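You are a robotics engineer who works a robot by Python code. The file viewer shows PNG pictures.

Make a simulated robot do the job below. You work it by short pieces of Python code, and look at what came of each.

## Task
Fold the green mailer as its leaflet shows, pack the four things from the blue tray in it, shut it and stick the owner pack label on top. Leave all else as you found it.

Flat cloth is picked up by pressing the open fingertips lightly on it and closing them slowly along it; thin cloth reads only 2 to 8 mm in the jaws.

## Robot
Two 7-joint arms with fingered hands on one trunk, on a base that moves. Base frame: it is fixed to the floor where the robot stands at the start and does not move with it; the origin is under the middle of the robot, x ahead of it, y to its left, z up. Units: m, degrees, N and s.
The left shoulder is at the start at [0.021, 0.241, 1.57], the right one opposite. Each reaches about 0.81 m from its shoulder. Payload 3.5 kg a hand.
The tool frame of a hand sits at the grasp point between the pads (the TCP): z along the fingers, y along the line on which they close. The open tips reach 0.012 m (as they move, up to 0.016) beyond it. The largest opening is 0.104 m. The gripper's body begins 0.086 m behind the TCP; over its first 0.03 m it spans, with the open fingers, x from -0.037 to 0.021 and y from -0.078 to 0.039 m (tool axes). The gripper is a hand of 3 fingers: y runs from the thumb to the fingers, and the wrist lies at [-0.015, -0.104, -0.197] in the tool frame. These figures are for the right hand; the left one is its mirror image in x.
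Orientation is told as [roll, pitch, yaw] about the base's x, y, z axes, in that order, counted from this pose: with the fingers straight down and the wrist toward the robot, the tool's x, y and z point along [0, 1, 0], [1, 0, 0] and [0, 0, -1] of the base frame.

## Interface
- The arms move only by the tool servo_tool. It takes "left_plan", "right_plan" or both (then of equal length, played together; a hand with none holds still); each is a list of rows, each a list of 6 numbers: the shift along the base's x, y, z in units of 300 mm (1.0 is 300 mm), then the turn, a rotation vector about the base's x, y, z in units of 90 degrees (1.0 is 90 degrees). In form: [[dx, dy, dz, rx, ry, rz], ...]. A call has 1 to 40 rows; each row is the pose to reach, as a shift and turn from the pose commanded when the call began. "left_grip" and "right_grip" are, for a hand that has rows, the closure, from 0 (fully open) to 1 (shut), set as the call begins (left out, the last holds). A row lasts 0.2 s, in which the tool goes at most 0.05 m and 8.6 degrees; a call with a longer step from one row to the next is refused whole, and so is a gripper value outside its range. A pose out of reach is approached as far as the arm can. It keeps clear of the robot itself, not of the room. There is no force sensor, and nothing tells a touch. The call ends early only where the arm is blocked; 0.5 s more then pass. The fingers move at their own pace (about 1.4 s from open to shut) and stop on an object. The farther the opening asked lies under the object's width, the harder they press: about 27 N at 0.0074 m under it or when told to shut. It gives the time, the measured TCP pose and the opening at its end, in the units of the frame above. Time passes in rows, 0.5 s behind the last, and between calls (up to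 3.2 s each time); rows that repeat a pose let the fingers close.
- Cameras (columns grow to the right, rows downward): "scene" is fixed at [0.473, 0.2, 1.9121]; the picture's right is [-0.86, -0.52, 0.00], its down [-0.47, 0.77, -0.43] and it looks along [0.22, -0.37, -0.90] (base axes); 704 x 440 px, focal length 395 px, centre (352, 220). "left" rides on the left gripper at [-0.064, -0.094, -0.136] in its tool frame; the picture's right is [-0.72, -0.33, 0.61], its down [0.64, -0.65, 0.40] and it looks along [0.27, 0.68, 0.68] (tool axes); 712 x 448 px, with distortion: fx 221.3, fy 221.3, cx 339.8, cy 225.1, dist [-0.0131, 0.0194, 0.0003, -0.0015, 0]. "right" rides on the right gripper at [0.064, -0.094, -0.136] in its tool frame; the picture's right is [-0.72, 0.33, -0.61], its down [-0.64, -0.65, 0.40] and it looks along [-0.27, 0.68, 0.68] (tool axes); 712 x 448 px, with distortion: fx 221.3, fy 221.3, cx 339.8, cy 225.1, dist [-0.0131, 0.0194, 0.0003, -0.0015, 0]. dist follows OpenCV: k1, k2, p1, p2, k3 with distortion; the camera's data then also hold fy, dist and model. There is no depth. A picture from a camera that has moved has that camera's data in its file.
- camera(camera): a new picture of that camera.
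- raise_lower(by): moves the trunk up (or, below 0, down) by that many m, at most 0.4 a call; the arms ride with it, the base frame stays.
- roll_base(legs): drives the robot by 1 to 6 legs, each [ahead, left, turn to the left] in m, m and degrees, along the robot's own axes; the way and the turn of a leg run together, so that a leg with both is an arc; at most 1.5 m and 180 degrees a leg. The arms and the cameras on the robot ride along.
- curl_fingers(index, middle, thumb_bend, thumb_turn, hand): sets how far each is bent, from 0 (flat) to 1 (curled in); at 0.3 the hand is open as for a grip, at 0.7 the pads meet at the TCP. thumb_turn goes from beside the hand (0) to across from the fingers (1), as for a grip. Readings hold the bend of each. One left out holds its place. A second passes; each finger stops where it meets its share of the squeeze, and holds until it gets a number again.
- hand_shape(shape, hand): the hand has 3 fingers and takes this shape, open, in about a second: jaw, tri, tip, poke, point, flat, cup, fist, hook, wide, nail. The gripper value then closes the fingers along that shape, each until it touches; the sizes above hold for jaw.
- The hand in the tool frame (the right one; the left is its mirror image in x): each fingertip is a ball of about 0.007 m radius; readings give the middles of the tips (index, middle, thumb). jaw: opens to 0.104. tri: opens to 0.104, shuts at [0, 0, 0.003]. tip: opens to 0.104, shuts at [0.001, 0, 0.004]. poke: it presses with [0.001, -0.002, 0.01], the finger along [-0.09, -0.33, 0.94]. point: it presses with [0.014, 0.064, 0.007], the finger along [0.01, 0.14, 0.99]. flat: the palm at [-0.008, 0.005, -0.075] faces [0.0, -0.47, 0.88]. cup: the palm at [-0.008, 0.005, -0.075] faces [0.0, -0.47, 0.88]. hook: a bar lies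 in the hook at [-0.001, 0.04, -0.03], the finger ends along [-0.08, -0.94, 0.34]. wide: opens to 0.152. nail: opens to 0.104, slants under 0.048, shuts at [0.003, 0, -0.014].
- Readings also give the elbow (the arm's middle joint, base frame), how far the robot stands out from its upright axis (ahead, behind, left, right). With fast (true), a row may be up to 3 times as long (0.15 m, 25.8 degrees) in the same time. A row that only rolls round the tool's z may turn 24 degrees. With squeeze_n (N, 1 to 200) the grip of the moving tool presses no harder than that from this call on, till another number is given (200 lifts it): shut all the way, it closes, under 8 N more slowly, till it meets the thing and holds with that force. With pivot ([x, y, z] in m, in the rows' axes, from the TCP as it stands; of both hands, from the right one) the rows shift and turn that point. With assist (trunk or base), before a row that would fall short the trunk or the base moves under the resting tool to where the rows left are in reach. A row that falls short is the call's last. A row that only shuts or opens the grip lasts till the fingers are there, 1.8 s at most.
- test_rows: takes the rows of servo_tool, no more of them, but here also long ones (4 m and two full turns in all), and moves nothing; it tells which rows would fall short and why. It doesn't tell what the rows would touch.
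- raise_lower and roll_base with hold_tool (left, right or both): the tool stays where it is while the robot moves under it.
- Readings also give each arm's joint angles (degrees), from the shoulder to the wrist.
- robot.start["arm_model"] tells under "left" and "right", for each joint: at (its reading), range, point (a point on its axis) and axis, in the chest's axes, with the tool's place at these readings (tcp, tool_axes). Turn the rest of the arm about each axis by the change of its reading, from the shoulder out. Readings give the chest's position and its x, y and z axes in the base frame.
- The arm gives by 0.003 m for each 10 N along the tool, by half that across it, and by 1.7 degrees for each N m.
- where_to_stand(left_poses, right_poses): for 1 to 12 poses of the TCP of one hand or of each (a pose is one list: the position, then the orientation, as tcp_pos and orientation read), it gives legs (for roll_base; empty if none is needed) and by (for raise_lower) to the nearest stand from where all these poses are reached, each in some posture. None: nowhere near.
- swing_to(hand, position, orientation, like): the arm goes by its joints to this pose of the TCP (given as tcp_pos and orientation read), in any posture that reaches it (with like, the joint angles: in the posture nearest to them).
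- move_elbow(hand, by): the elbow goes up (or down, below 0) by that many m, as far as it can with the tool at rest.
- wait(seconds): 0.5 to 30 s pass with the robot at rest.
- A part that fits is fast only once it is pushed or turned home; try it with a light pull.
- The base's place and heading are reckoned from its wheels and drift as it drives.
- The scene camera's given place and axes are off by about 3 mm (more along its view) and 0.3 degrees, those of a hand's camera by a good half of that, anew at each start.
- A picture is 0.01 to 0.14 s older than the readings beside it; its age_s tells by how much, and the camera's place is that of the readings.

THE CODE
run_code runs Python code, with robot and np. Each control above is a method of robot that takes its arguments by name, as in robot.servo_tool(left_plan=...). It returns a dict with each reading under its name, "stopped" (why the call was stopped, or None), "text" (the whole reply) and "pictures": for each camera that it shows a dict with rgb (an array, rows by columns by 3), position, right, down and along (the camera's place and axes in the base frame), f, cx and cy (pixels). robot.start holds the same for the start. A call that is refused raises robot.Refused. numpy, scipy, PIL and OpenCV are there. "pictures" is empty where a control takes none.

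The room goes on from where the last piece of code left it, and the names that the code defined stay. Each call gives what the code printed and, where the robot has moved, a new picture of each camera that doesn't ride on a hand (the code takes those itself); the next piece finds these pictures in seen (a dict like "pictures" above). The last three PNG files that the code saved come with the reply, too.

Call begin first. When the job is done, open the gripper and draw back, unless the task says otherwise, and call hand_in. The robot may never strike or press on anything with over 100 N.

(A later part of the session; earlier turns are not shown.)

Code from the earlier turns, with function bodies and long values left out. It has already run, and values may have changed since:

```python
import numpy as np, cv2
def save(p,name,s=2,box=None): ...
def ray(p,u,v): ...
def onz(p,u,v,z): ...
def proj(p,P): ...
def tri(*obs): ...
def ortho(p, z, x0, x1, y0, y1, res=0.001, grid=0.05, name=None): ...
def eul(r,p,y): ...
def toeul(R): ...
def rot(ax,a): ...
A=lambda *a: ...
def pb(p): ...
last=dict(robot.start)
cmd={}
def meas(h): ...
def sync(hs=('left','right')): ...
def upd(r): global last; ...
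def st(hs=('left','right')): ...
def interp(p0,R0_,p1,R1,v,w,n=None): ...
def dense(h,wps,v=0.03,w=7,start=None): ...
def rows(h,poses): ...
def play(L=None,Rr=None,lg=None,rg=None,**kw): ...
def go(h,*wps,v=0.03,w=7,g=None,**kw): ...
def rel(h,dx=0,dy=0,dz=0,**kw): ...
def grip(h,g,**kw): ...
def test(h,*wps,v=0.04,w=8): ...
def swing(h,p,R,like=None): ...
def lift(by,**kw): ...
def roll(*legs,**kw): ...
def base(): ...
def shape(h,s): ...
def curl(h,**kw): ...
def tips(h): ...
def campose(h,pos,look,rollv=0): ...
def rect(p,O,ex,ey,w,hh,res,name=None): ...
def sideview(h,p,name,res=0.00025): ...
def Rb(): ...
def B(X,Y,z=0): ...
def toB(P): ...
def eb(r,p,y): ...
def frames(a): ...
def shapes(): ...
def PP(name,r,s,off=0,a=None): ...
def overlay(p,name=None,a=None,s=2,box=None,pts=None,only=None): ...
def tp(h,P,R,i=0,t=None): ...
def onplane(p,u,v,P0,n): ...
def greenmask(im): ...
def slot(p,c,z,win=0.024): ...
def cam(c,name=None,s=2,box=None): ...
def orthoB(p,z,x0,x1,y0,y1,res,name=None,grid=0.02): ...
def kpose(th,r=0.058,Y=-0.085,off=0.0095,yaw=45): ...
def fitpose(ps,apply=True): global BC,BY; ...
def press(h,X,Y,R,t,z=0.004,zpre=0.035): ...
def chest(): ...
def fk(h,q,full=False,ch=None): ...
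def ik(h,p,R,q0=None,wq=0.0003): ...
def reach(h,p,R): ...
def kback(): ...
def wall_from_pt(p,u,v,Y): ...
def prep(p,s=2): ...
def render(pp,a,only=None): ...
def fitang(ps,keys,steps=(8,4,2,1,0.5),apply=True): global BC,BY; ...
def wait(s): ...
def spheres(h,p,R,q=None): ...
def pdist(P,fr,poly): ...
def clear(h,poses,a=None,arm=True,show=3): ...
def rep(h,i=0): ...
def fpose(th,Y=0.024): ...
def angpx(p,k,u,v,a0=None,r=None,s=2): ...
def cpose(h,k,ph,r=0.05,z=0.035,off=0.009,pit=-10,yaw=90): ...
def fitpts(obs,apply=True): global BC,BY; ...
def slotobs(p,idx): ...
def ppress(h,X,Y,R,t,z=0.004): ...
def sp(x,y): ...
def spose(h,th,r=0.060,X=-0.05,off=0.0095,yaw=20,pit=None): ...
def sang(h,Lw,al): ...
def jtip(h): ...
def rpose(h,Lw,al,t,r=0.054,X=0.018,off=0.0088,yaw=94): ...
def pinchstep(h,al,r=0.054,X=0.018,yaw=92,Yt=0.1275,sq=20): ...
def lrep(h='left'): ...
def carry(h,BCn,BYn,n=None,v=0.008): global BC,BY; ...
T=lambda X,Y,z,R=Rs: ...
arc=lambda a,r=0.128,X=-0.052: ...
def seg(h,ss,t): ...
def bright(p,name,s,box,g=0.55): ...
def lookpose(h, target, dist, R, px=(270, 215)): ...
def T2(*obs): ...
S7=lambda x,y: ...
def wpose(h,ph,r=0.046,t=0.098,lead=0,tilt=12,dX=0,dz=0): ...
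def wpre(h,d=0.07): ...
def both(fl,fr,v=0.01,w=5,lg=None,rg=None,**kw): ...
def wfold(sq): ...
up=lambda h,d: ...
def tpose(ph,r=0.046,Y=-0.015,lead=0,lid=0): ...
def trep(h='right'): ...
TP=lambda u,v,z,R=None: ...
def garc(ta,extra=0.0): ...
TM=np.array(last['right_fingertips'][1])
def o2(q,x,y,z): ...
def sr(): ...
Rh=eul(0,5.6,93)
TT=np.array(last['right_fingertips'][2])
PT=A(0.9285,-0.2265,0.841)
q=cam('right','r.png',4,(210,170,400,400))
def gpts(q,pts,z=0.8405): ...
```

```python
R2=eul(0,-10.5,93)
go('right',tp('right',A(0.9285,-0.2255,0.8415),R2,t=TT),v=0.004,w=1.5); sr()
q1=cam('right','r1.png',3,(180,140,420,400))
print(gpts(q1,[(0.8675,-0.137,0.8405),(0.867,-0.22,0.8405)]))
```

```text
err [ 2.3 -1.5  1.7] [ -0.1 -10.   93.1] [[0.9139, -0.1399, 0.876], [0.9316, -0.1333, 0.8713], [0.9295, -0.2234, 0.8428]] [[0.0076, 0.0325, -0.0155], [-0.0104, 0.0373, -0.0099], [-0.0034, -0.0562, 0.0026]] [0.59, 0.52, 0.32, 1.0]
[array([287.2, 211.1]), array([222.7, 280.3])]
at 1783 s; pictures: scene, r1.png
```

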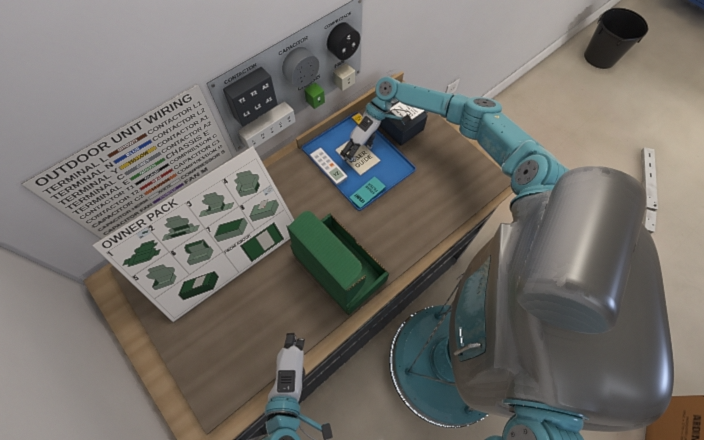

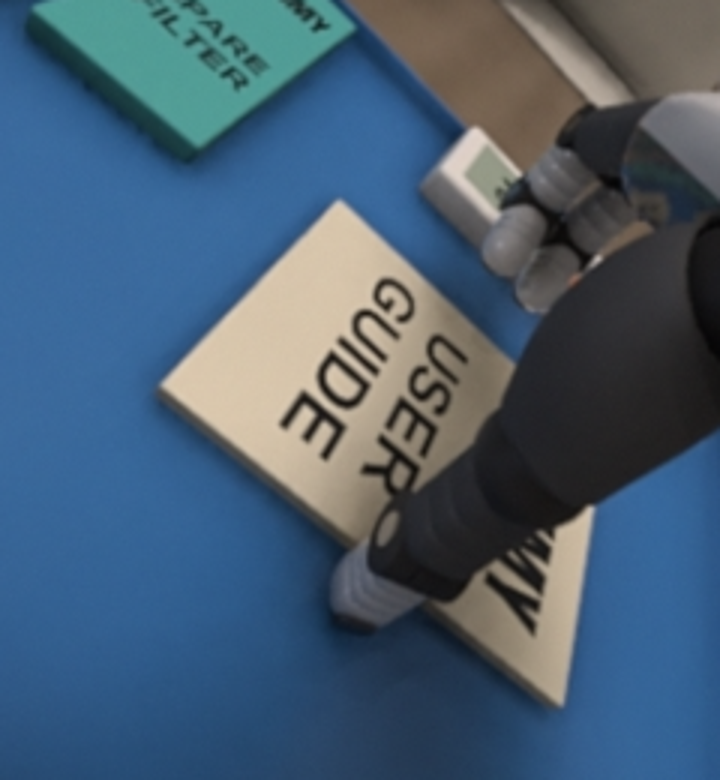

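```python
go('right',tp('right',A(0.9285,-0.228,0.850),R2,t=TT),v=0.004,w=1.5)
curl('right',thumb_bend=0.12); 
Rh=eul(0,5.0,93)
go('right',tp('right',(0.927,-0.122,0.872),Rh,t=TM),v=0.006,w=4); 
curl('right',thumb_bend=0.12); sr()
q=cam('right','r.png',2)
o=ortho(q,0.8405,0.82,1.05,-0.28,-0.03,res=0.0003,grid=0.02,name='o.png')
```

```text
err [1.2 0.3 0.1] [-0.2  4.9 93.1] [[0.9115, -0.1265, 0.8782], [0.9293, -0.1212, 0.8723], [0.9324, -0.228, 0.8752]] [[0.0076, 0.0325, -0.0155], [-0.0104, 0.0373, -0.0099], [-0.0077, -0.0694, -0.0037]] [0.59, 0.52, 0.09, 1.0]
at 1788 s; pictures: scene, r.png, o.png
```

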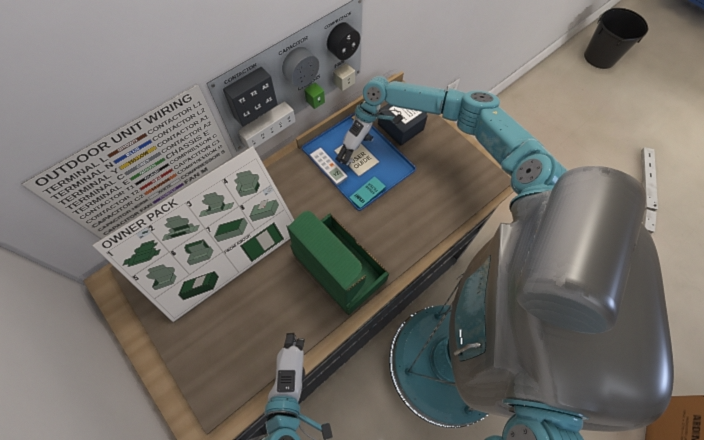

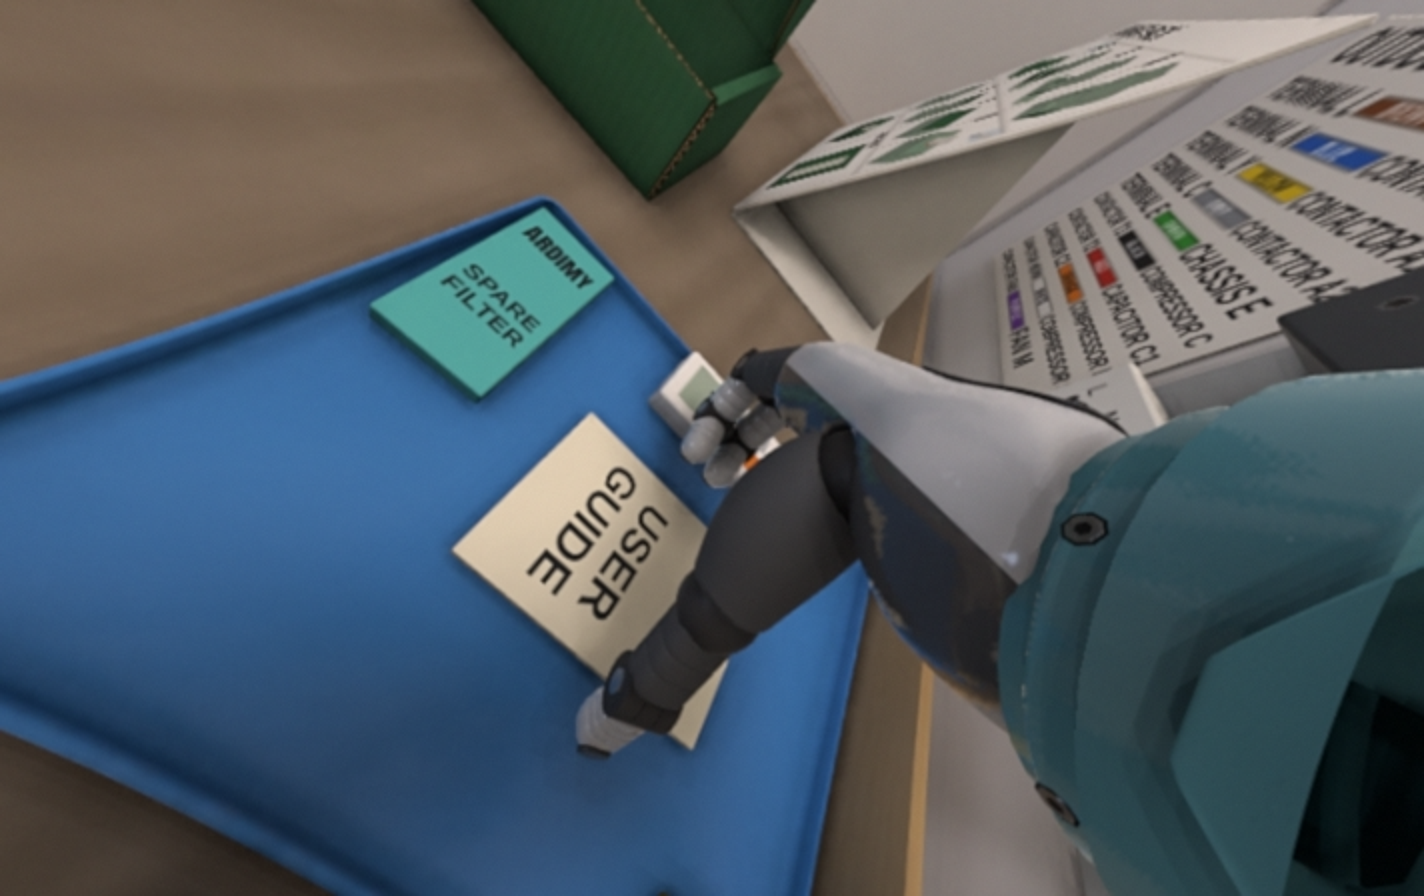

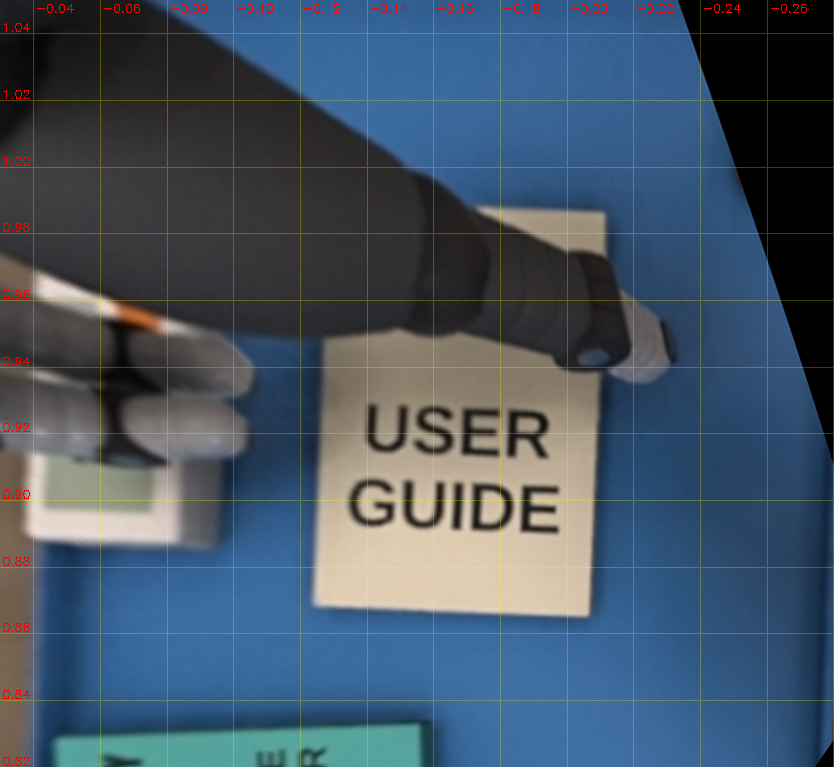

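```python
go('right',cmd['right'][0]+A(0,0,0.012),v=0.01)
curl('right',index=0.52); curl('right',index=0.52); sr()
TI=np.array(last['right_fingertips'][0]); Rh=eul(0,3,91)
go('right',tp('right',(0.923,-0.113,0.868),Rh,t=TI),v=0.01); go('right',tp('right',(0.923,-0.113,0.8442),Rh,t=TI),v=0.005); sr()
go('right',tp('right',(0.923,-0.131,0.8438),Rh,t=TI),v=0.003); sr()
go('right',tp('right',(0.923,-0.126,0.846),Rh,t=TI),tp('right',(0.923,-0.126,0.885),Rh,t=TI),v=0.008)
q=cam('right','r.png',2)
o=ortho(q,0.8405,0.82,1.05,-0.28,-0.03,res=0.0003,grid=0.02,name='o.png')
```

```text
err [-0.2 -0.1 -0.3] [-0.2  4.8 93.1] [[0.9129, -0.1401, 0.8856], [0.9279, -0.1216, 0.884], [0.931, -0.2285, 0.8867]] [[0.0056, 0.0196, -0.0101], [-0.0104, 0.0373, -0.0099], [-0.0077, -0.0694, -0.0037]] [0.7, 0.52, 0.09, 1.0]
err [ 1.9  3.2 11.3] [-0.7  1.3 91.2] [[0.9249, -0.11, 0.847], [0.9394, -0.0931, 0.8589], [0.9399, -0.1989, 0.8518]] [[0.0055, 0.0199, -0.0011], [-0.0095, 0.0362, -0.0132], [-0.0077, -0.0694, -0.0037]] [0.64, 0.55, 0.09, 1.0]
err [ 1.7  4.7 11.1] [-0.3  0.9 90.9] [[0.9239, -0.1165, 0.8433], [0.9399, -0.1085, 0.8582], [0.9394, -0.2155, 0.8506]] [[0.0063, 0.0299, 0.002], [-0.0099, 0.0375, -0.0129], [-0.0077, -0.0694, -0.0037]] [0.54, 0.54, 0.09, 1.0]
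at 1798 s; pictures: scene, r.png, o.png
```

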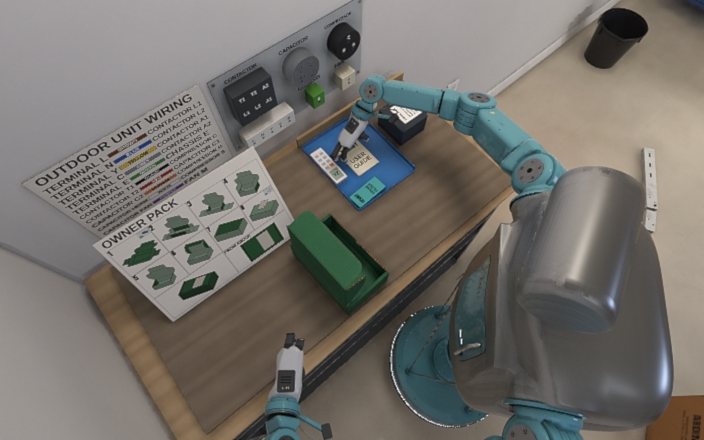

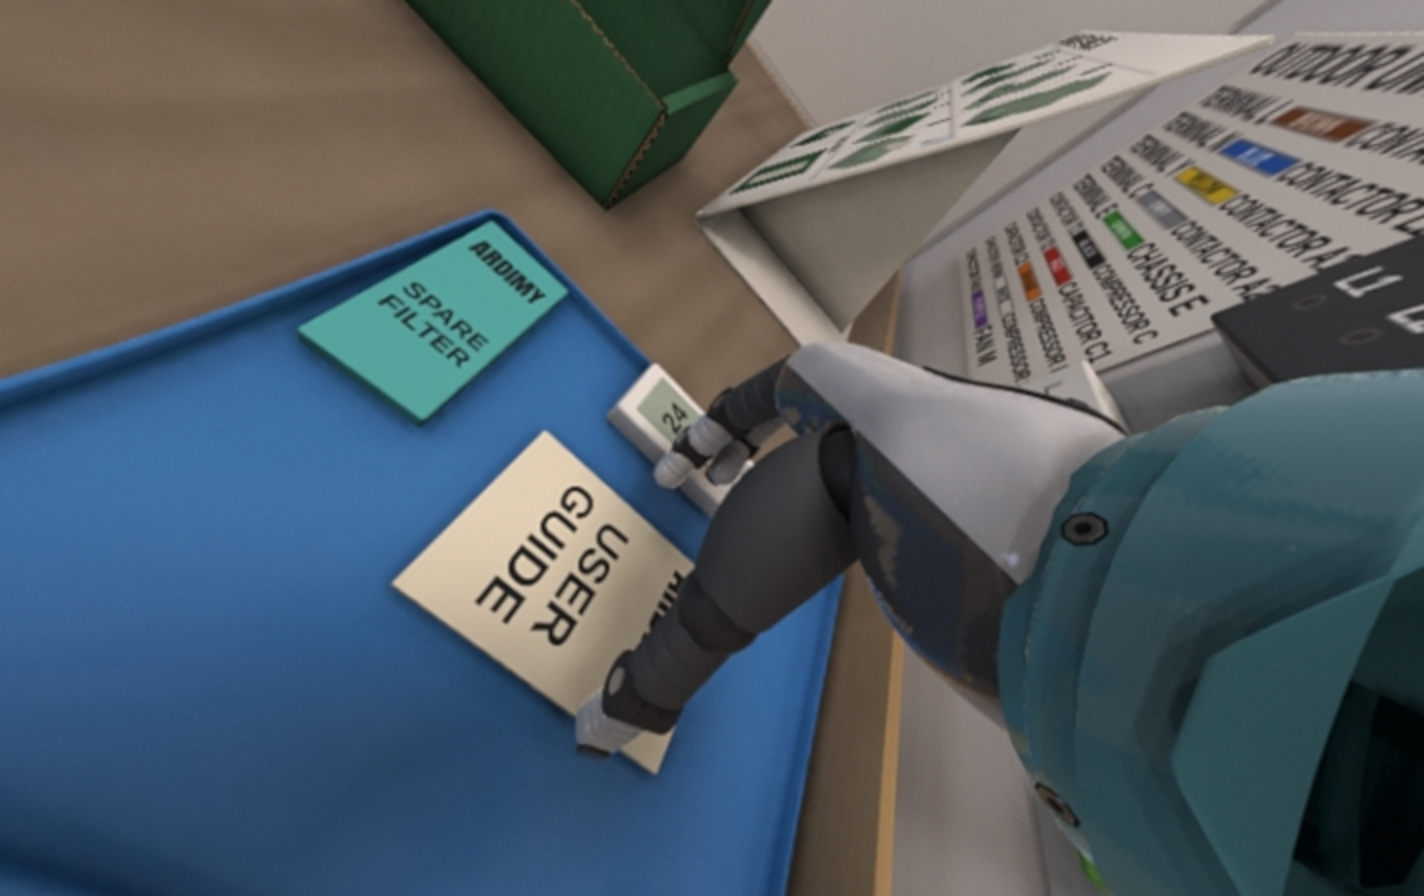

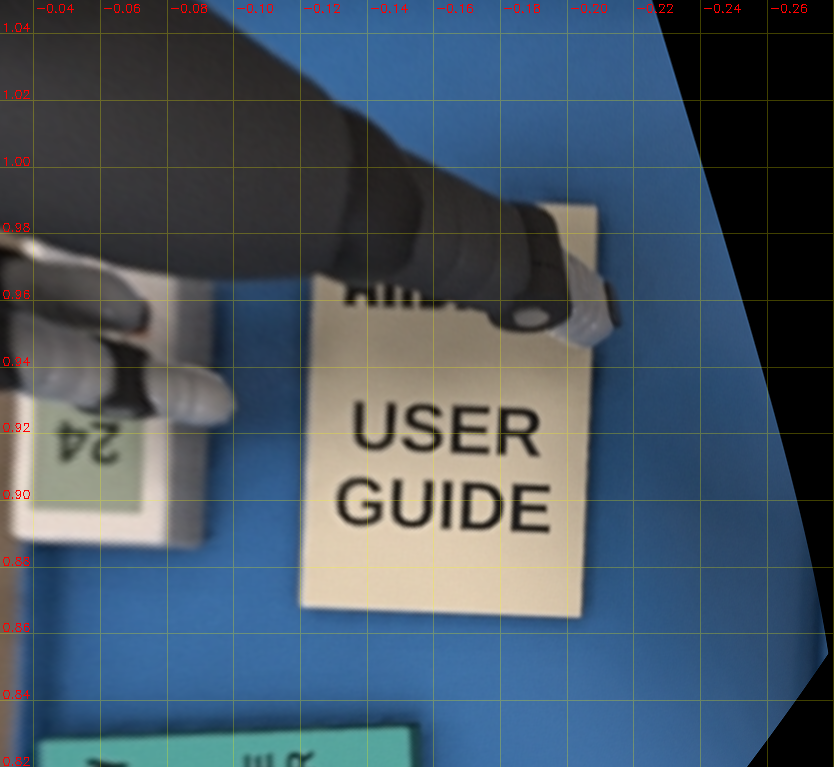

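```python
go('right',cmd['right'][0]+A(0,0,0.02),v=0.01)
def settle(h,n=6):
    for i in range(n):
        a=np.array(last[h+'_fingertips']); upd(robot.wait(seconds=0.6)); 
        if np.abs(np.array(last[h+'_fingertips'])-a).max()<0.0004: break
    return last[h+'_fingertips']
shape('right','poke'); print(settle('right'))
TI=np.array(last['right_fingertips'][0]); Rh=eul(0,-8,91)
go('right',tp('right',(0.922,-0.110,0.868),Rh,t=TI),v=0.01); sr()
go('right',tp('right',(0.922,-0.110,0.852),Rh,t=TI),v=0.005); sr()
q=cam('right','r.png',2)
```

```text
[[0.0022, 0.0007, 0.0034], [-0.009, -0.0043, -0.0469], [0.0056, -0.003, -0.041]]
err [-0.1 -0.2 -1.2] [ 0.1 -8.  91.2] [[0.9218, -0.1102, 0.8668], [0.9334, -0.1219, 0.9159], [0.9187, -0.1201, 0.9103]] [[0.0022, 0.0007, 0.0034], [-0.009, -0.0043, -0.0469], [0.0056, -0.003, -0.041]] [0.71, 0.93, 1.0, 1.0]
err [-1.4  0.1  0. ] [ 0.1 -7.9 91.2] [[0.9206, -0.1099, 0.852], [0.9321, -0.1215, 0.9011], [0.9175, -0.1197, 0.8955]] [[0.0022, 0.0007, 0.0034], [-0.009, -0.0043, -0.0469], [0.0056, -0.003, -0.041]] [0.71, 0.93, 1.0, 1.0]
at 1804 s; pictures: scene, r.png
```

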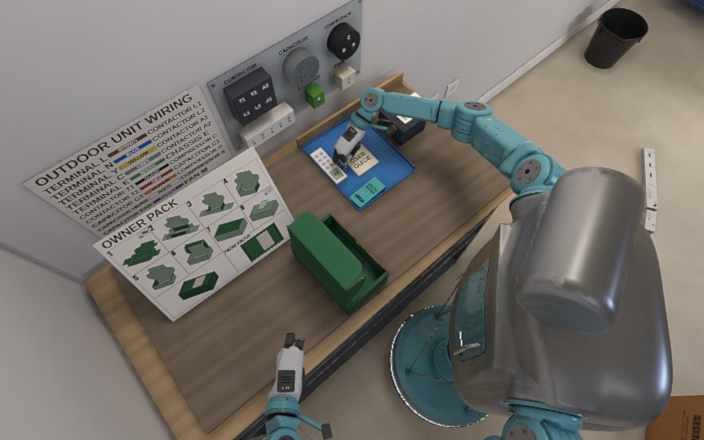

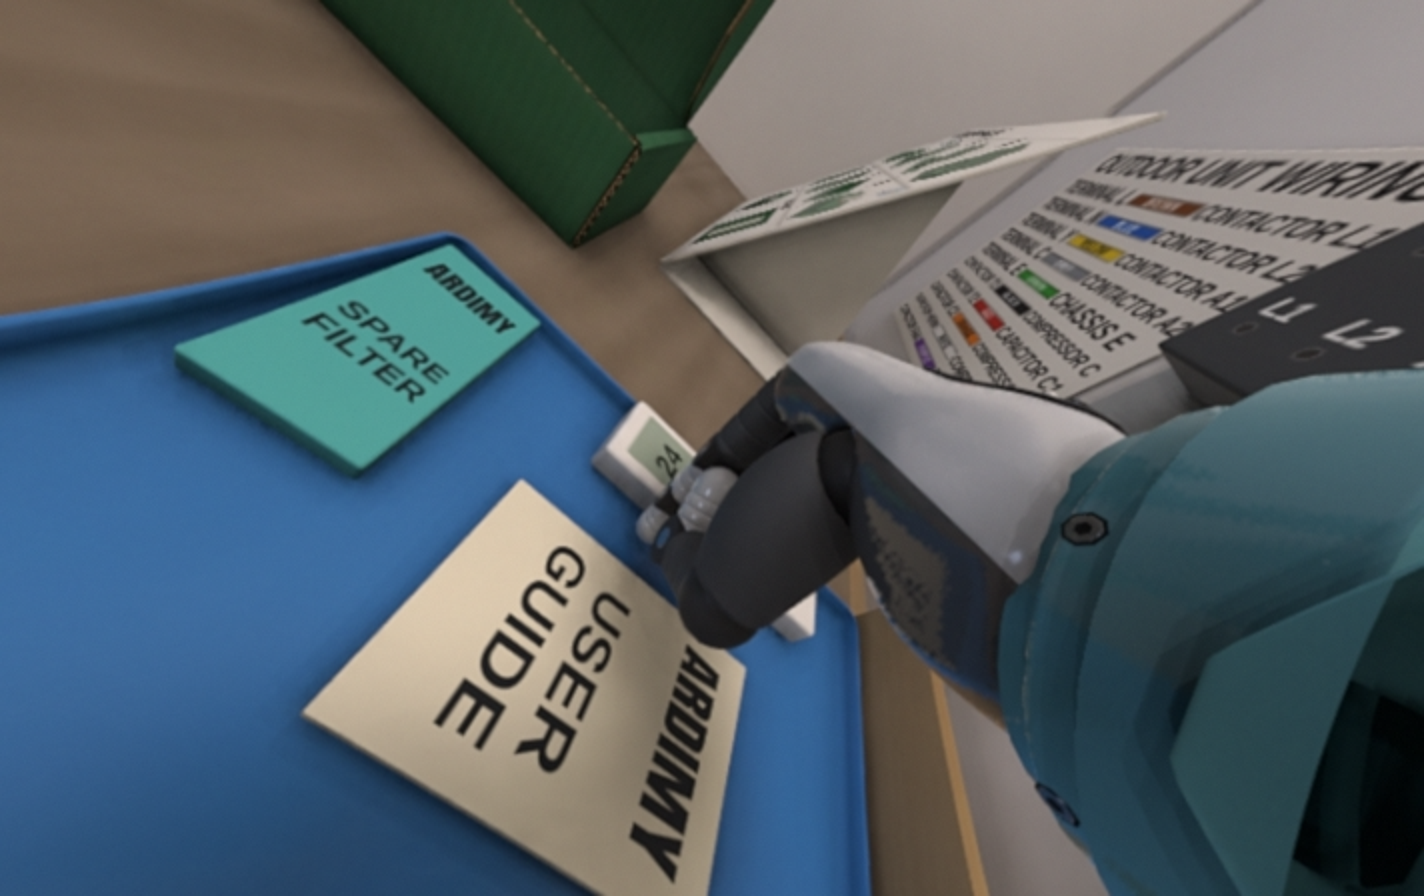

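```python
Rh=eul(0,2,91)
go('right',tp('right',(0.922,-0.113,0.8445),Rh,t=TI),v=0.003); sr()
go('right',tp('right',(0.922,-0.113,0.8435),Rh,t=TI),v=0.003); sr()
go('right',tp('right',(0.922,-0.130,0.8435),Rh,t=TI),v=0.003); sr()
go('right',tp('right',(0.922,-0.125,0.846),Rh,t=TI),tp('right',(0.922,-0.125,0.89),Rh,t=TI),v=0.008)
q=cam('right','r.png',2)
o=ortho(q,0.8405,0.82,1.05,-0.28,-0.03,res=0.0003,grid=0.02,name='o.png')
```

```text
err [-0.8 -1.2  0.6] [ 0.1  1.9 91.1] [[0.9212, -0.1142, 0.8451], [0.9325, -0.1173, 0.8955], [0.9179, -0.1165, 0.8896]] [[0.0022, 0.0007, 0.0034], [-0.009, -0.0043, -0.0469], [0.0056, -0.003, -0.041]] [0.71, 0.93, 1.0, 1.0]
err [-0.6 -1.5  0.5] [ 0.1  1.9 91.1] [[0.9214, -0.1145, 0.844], [0.9327, -0.1176, 0.8944], [0.9181, -0.1168, 0.8885]] [[0.0022, 0.0007, 0.0034], [-0.009, -0.0043, -0.0469], [0.0056, -0.003, -0.041]] [0.71, 0.93, 1.0, 1.0]
err [-0.4  0.2  1.7] [ 0.1  1.9 91.1] [[0.9216, -0.1298, 0.8452], [0.9329, -0.1329, 0.8956], [0.9183, -0.1321, 0.8897]] [[0.0022, 0.0007, 0.0034], [-0.009, -0.0043, -0.0469], [0.0056, -0.003, -0.041]] [0.71, 0.93, 1.0, 1.0]
at 1809 s; pictures: scene, r.png, o.png
```

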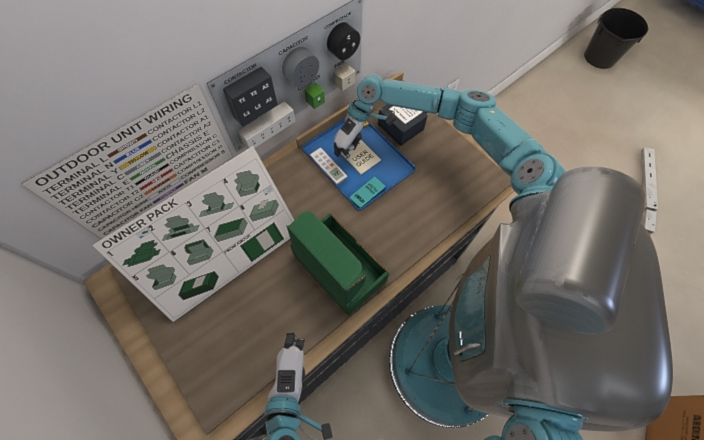

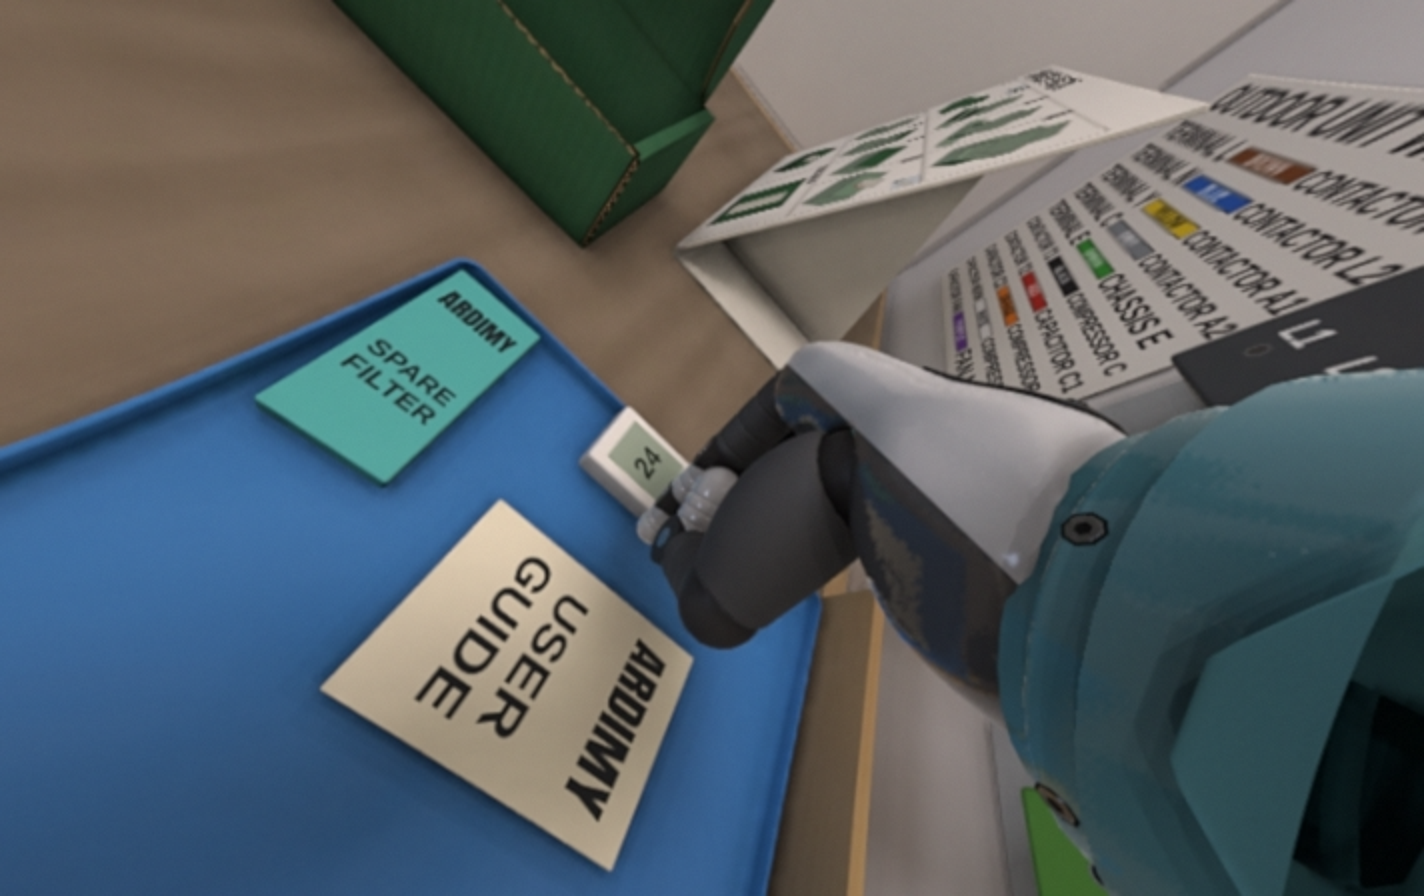

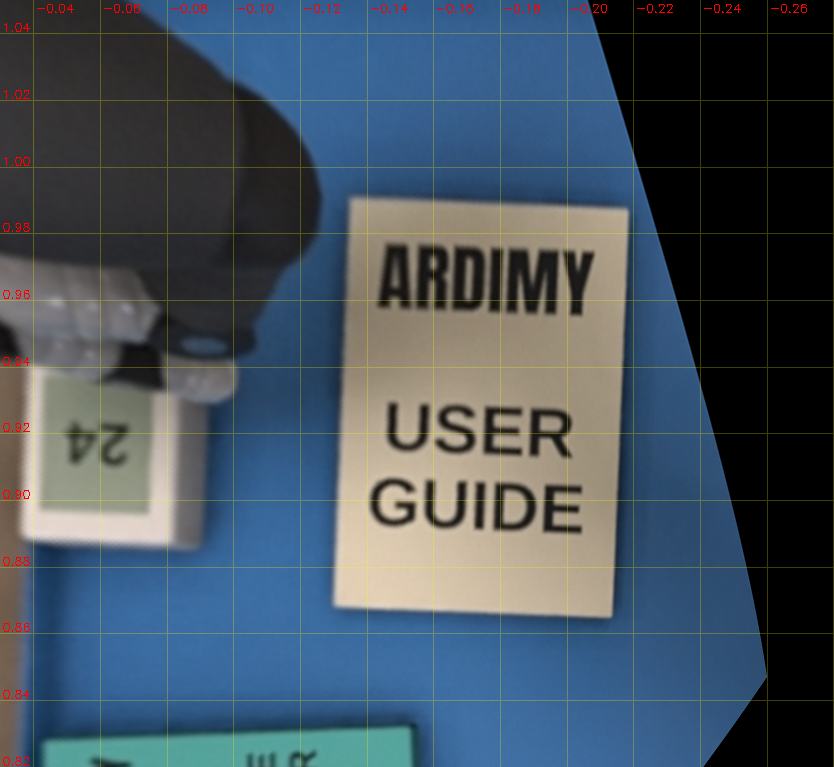

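```python
Rh=eul(0,5.0,91)
go('right',(A(0.92,-0.160,0.895),Rh),v=0.01)
shape('right','hook'); print(settle('right'))
for i in range(3): curl('right',thumb_turn=1.0,thumb_bend=0.2); print(last['right_fingertips'])
print(settle('right')); sr()
```

```text
[[0.0079, 0.0326, -0.0153], [-0.0109, 0.037, -0.0111], [0.0489, 0.0481, -0.0431]]
[[0.0079, 0.0326, -0.0153], [-0.0109, 0.037, -0.0111], [0.0701, 0.0308, -0.0379]]
[[0.0079, 0.0326, -0.0153], [-0.0109, 0.037, -0.0111], [0.0884, -0.0084, -0.0374]]
[[0.0079, 0.0326, -0.0153], [-0.0109, 0.037, -0.0111], [0.0902, -0.0488, -0.0403]]
[[0.0079, 0.0326, -0.0153], [-0.0109, 0.037, -0.0111], [0.0356, -0.0693, -0.0061]]
err [-2.5  0.8 -0.5] [ 0.   4.8 91.1] [[0.909, -0.1256, 0.907], [0.9277, -0.1212, 0.9025], [0.8832, -0.2285, 0.9064]] [[0.0079, 0.0326, -0.0153], [-0.0109, 0.037, -0.0111], [0.0356, -0.0693, -0.0061]] [0.59, 0.53, 0.24, 0.76]
at 1820 s; pictures: scene
```

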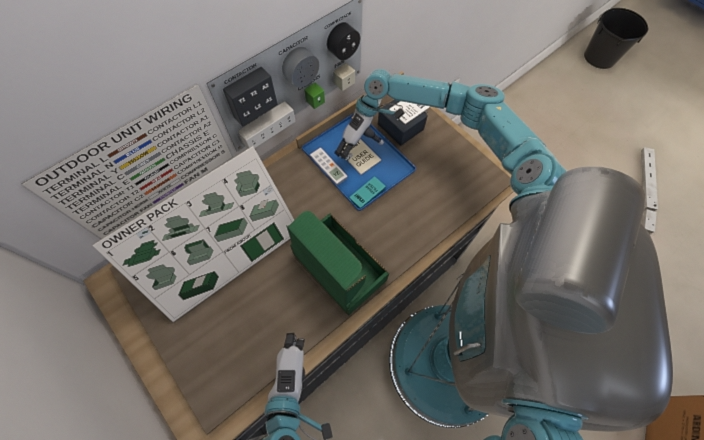

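```python
curl('right',thumb_turn=1.0,thumb_bend=0.2); print(settle('right',10)); print(settle('right',3))
TM=np.array(last['right_fingertips'][1]); TT=np.array(last['right_fingertips'][2])
d=TM-TT; print(d, np.degrees(np.arctan2(-d[2],d[1])), np.degrees(np.arctan2(-d[0],d[1])))
```

```text
[[0.0079, 0.0326, -0.0153], [-0.0109, 0.037, -0.0111], [0.0009, -0.0673, -0.0003]]
[[0.0079, 0.0326, -0.0153], [-0.0109, 0.037, -0.0111], [0.0009, -0.0673, -0.0003]]
[-0.0118  0.1043 -0.0108] 5.911763675609743 6.454722872767946
at 1823 s; pictures: scene
```

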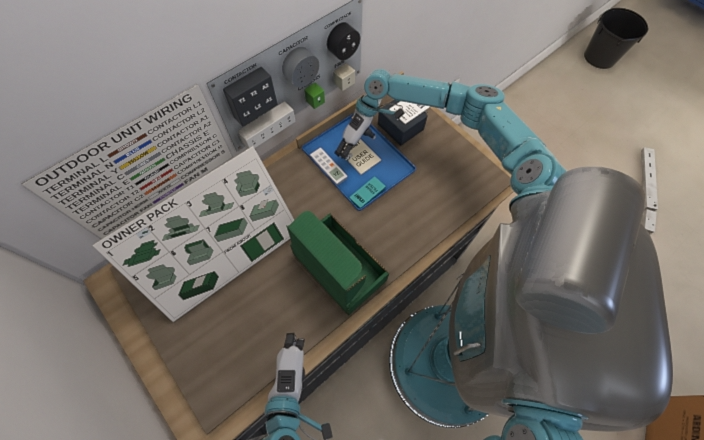

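```python
Rh=eul(0,6.3,91.2)
go('right',tp('right',(0.928,-0.1225,0.860),Rh,t=TM),v=0.008); go('right',tp('right',(0.928,-0.1225,0.8445),Rh,t=TM),v=0.004); sr()
curl('right',thumb_bend=0.26); settle('right'); sr()
q=cam('right','r.png',4,(210,170,400,400))
```

```text
err [-0.  -0.4 -0.2] [-0.1  6.1 91.1] [[0.9093, -0.1272, 0.849], [0.928, -0.1229, 0.8444], [0.9183, -0.228, 0.8447]] [[0.0079, 0.0326, -0.0153], [-0.0109, 0.037, -0.0111], [0.0009, -0.0673, -0.0003]] [0.59, 0.53, 0.25, 0.96]
err [ 0.1 -0.6 -0. ] [ 0.   6.2 91.1] [[0.9094, -0.1274, 0.8492], [0.9281, -0.1231, 0.8445], [0.9191, -0.224, 0.8448]] [[0.0079, 0.0326, -0.0153], [-0.0109, 0.037, -0.0111], [0.0001, -0.0631, -0.0005]] [0.59, 0.53, 0.34, 0.97]
at 1829 s; pictures: scene, r.png
```

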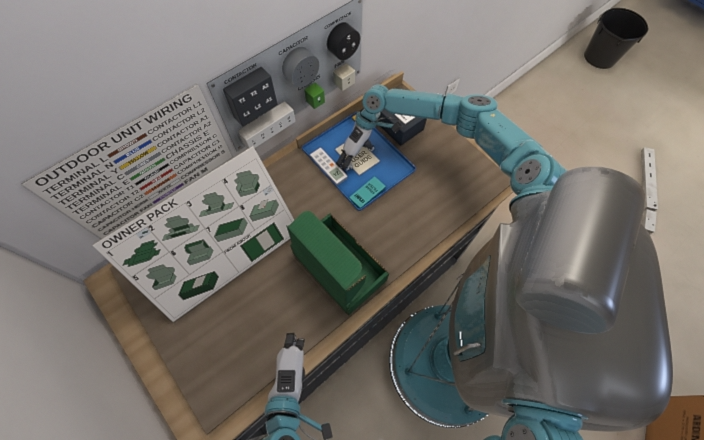

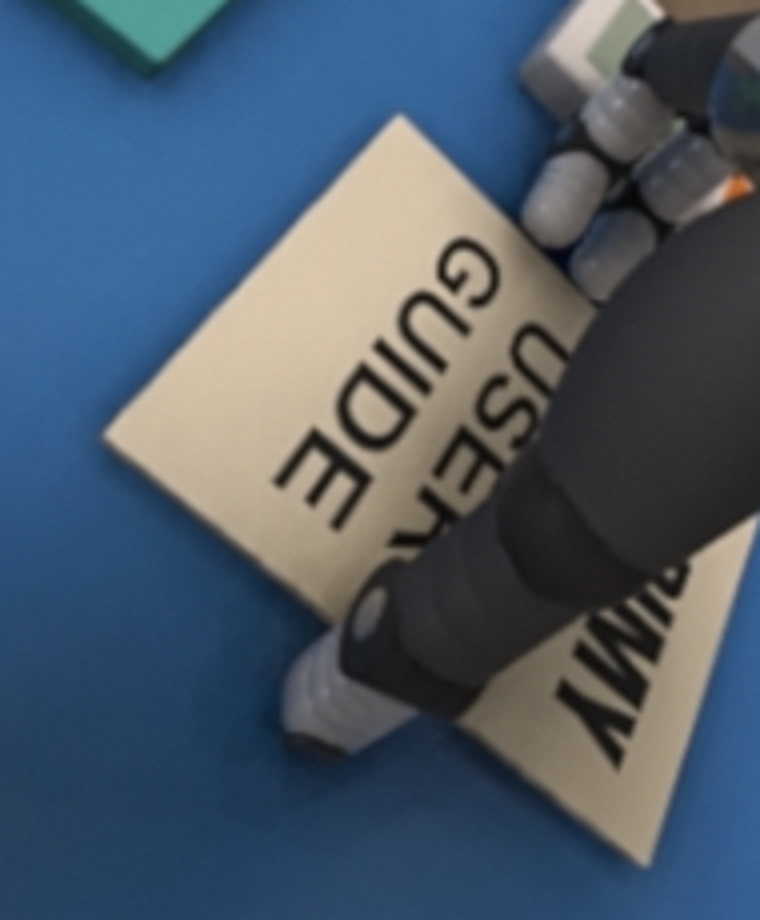

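```python
Rh=eul(4,6.3,91.2)
go('right',tp('right',(0.931,-0.1245,0.8412),Rh,t=TM),v=0.002,squeeze_n=6); sr()
curl('right',thumb_bend=0.35); upd(robot.wait(seconds=1.0)); sr()
TT=np.array(last['right_fingertips'][2]); PT=tips('right')[2].copy(); print(PT)
q0=cam('right','r0.png',3,(200,150,420,400))
gap=np.linalg.norm(tips('right')[1]-tips('right')[2]); print('gap',gap)
```

```text
err [-1.4  1.8  1.2] [ 3.9  6.2 91.4] [[0.9111, -0.1269, 0.8484], [0.9288, -0.1235, 0.8423], [0.9202, -0.2235, 0.8435]] [[0.0079, 0.0326, -0.0153], [-0.0102, 0.0362, -0.0108], [0.0001, -0.0631, -0.0005]] [0.59, 0.53, 0.35, 0.97]
err [-0.4  0.3  1.4] [ 3.9  6.5 91.5] [[0.912, -0.1283, 0.8484], [0.9313, -0.1239, 0.8424], [0.9223, -0.2203, 0.8421]] [[0.0079, 0.0326, -0.0153], [-0.0118, 0.0372, -0.0111], [-0.0011, -0.0583, 0.0008]] [0.59, 0.53, 0.35, 0.99]
[ 0.92230711 -0.22028476  0.84213239]
gap 0.09683155477425738
at 1832 s; pictures: scene, r0.png
```

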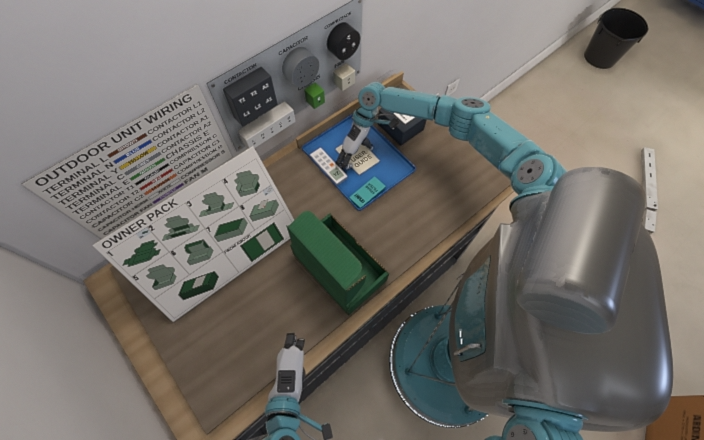

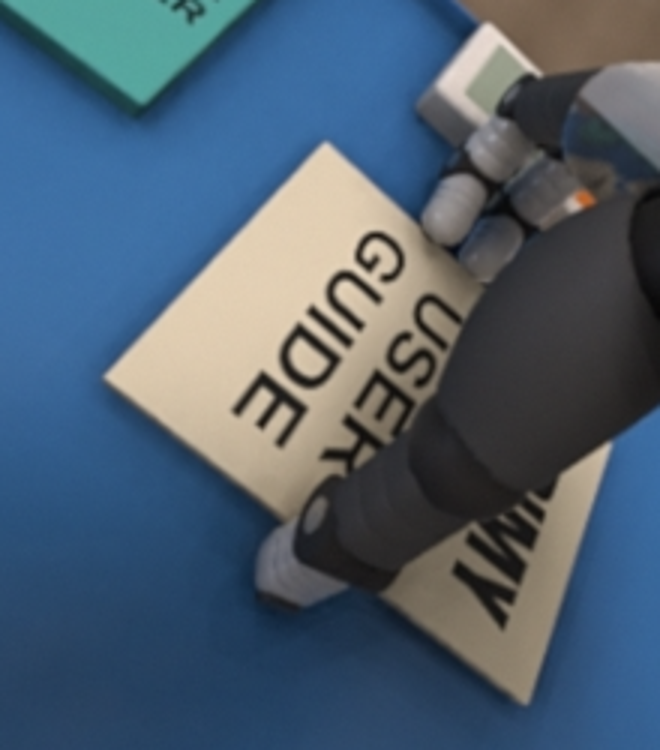

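```python
path=[(0,0.001,0.8415,-1.8),(0,0.004,0.842,-10),(0.002,0.030,0.8425,-11),(0.005,0.060,0.844,-11),(0.008,0.082,0.855,-3.5),(0.01,0.101,0.862,4),(0.01,0.102,0.8608,6.3)]
ps=[tp('right',A(PT[0]+a,PT[1]+b,z),eul(4,pp,91.2),t=TT) for a,b,z,pp in path]
play(Rr=ps); sr()
q=cam('right','r.png',2); p=cam('scene','s.png',4,(280,100,440,220))
```

```text
err [0.4 0.5 0.7] [ 3.8  6.3 91.5] [[0.9226, -0.0258, 0.8681], [0.9419, -0.0213, 0.8621], [0.9311, -0.1142, 0.8588]] [[0.0079, 0.0326, -0.0153], [-0.0118, 0.0372, -0.0111], [0.0005, -0.0544, 0.0032]] [0.59, 0.53, 0.34, 0.97]
at 1833 s; pictures: scene, r.png, s.png
```

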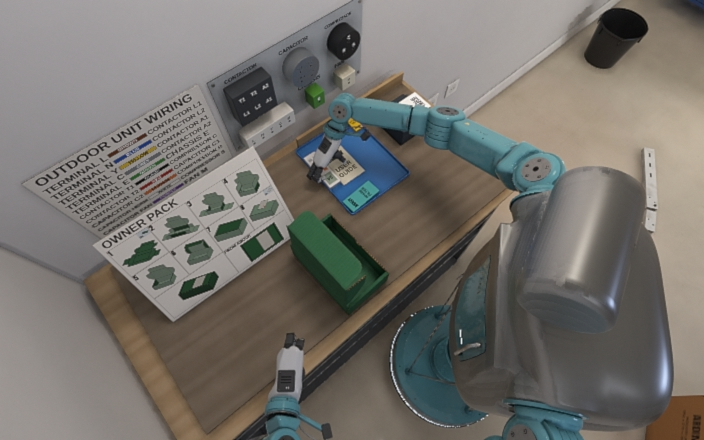

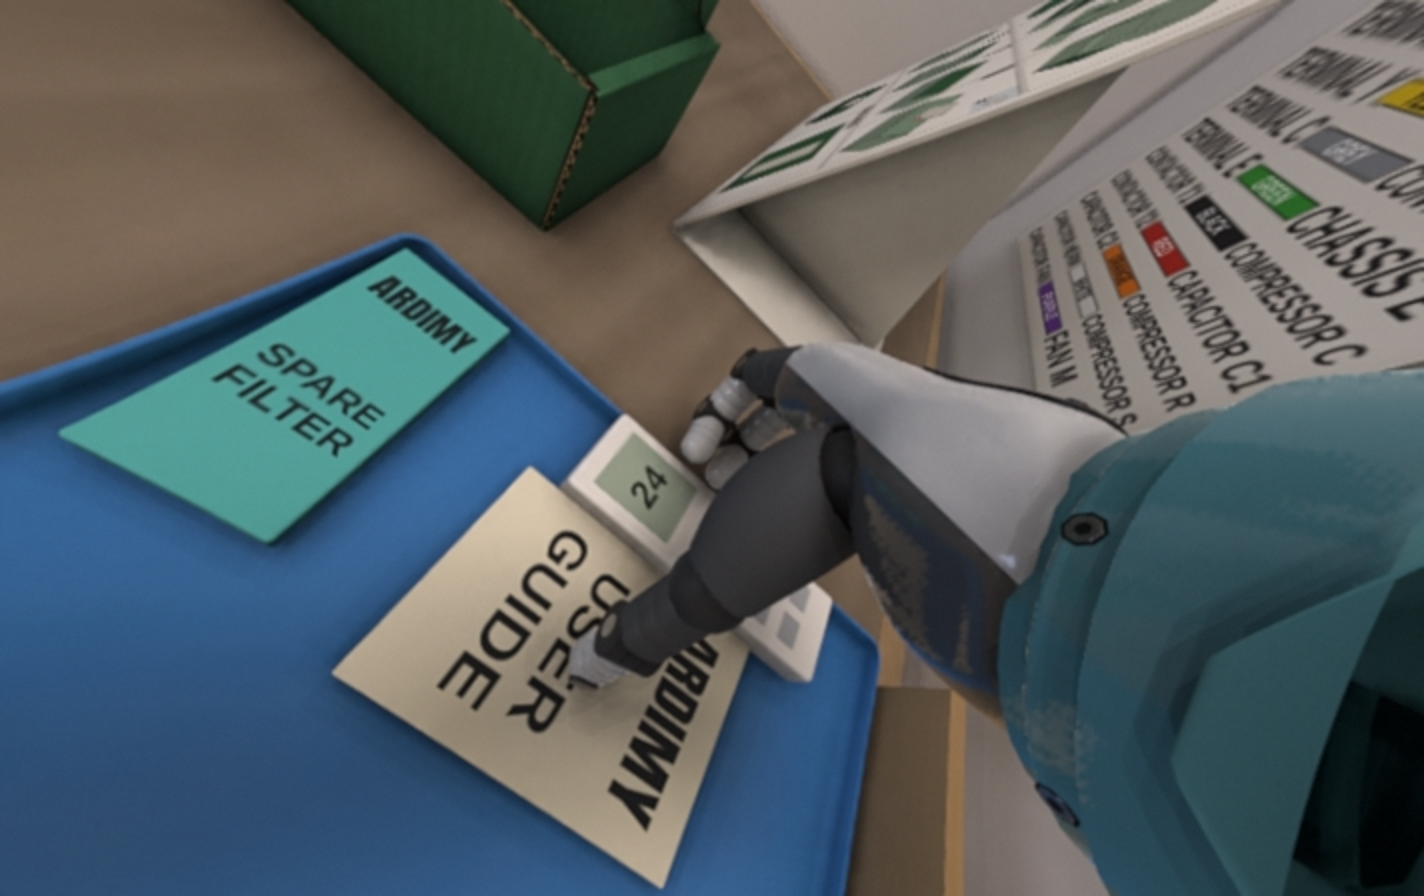

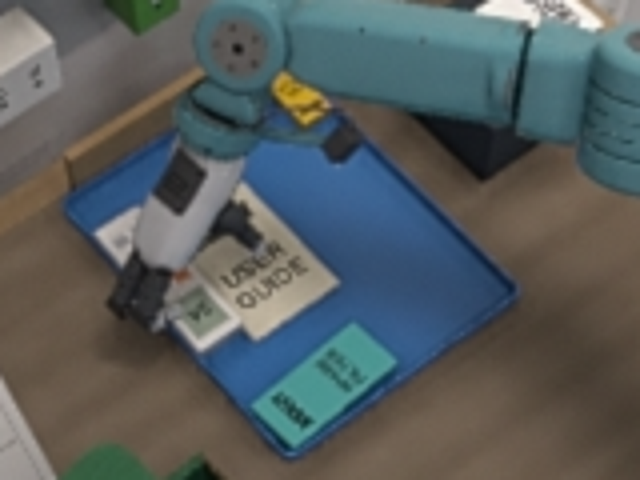

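```python
go('right',cmd['right'][0]+A(0,0,0.04),v=0.015,squeeze_n=20)
shape('right','hook'); print(settle('right',8))
go('right',(A(0.90,-0.13,0.91),eul(0,0,90)),v=0.015)
q=cam('right','r.png',2); p=cam('scene')
o=ortho(q,0.8405,0.76,1.06,-0.24,0.02,res=0.0004,grid=0.02,name='o.png')
o=ortho(p,0.843,0.72,1.12,-0.35,0.05,res=0.0006,name='o2.png')
```

```text
[[0.0079, 0.0326, -0.0153], [-0.0118, 0.0372, -0.0111], [0.0489, 0.0483, -0.0406]]
at 1838 s; pictures: scene, r.png, o.png, o2.png
```

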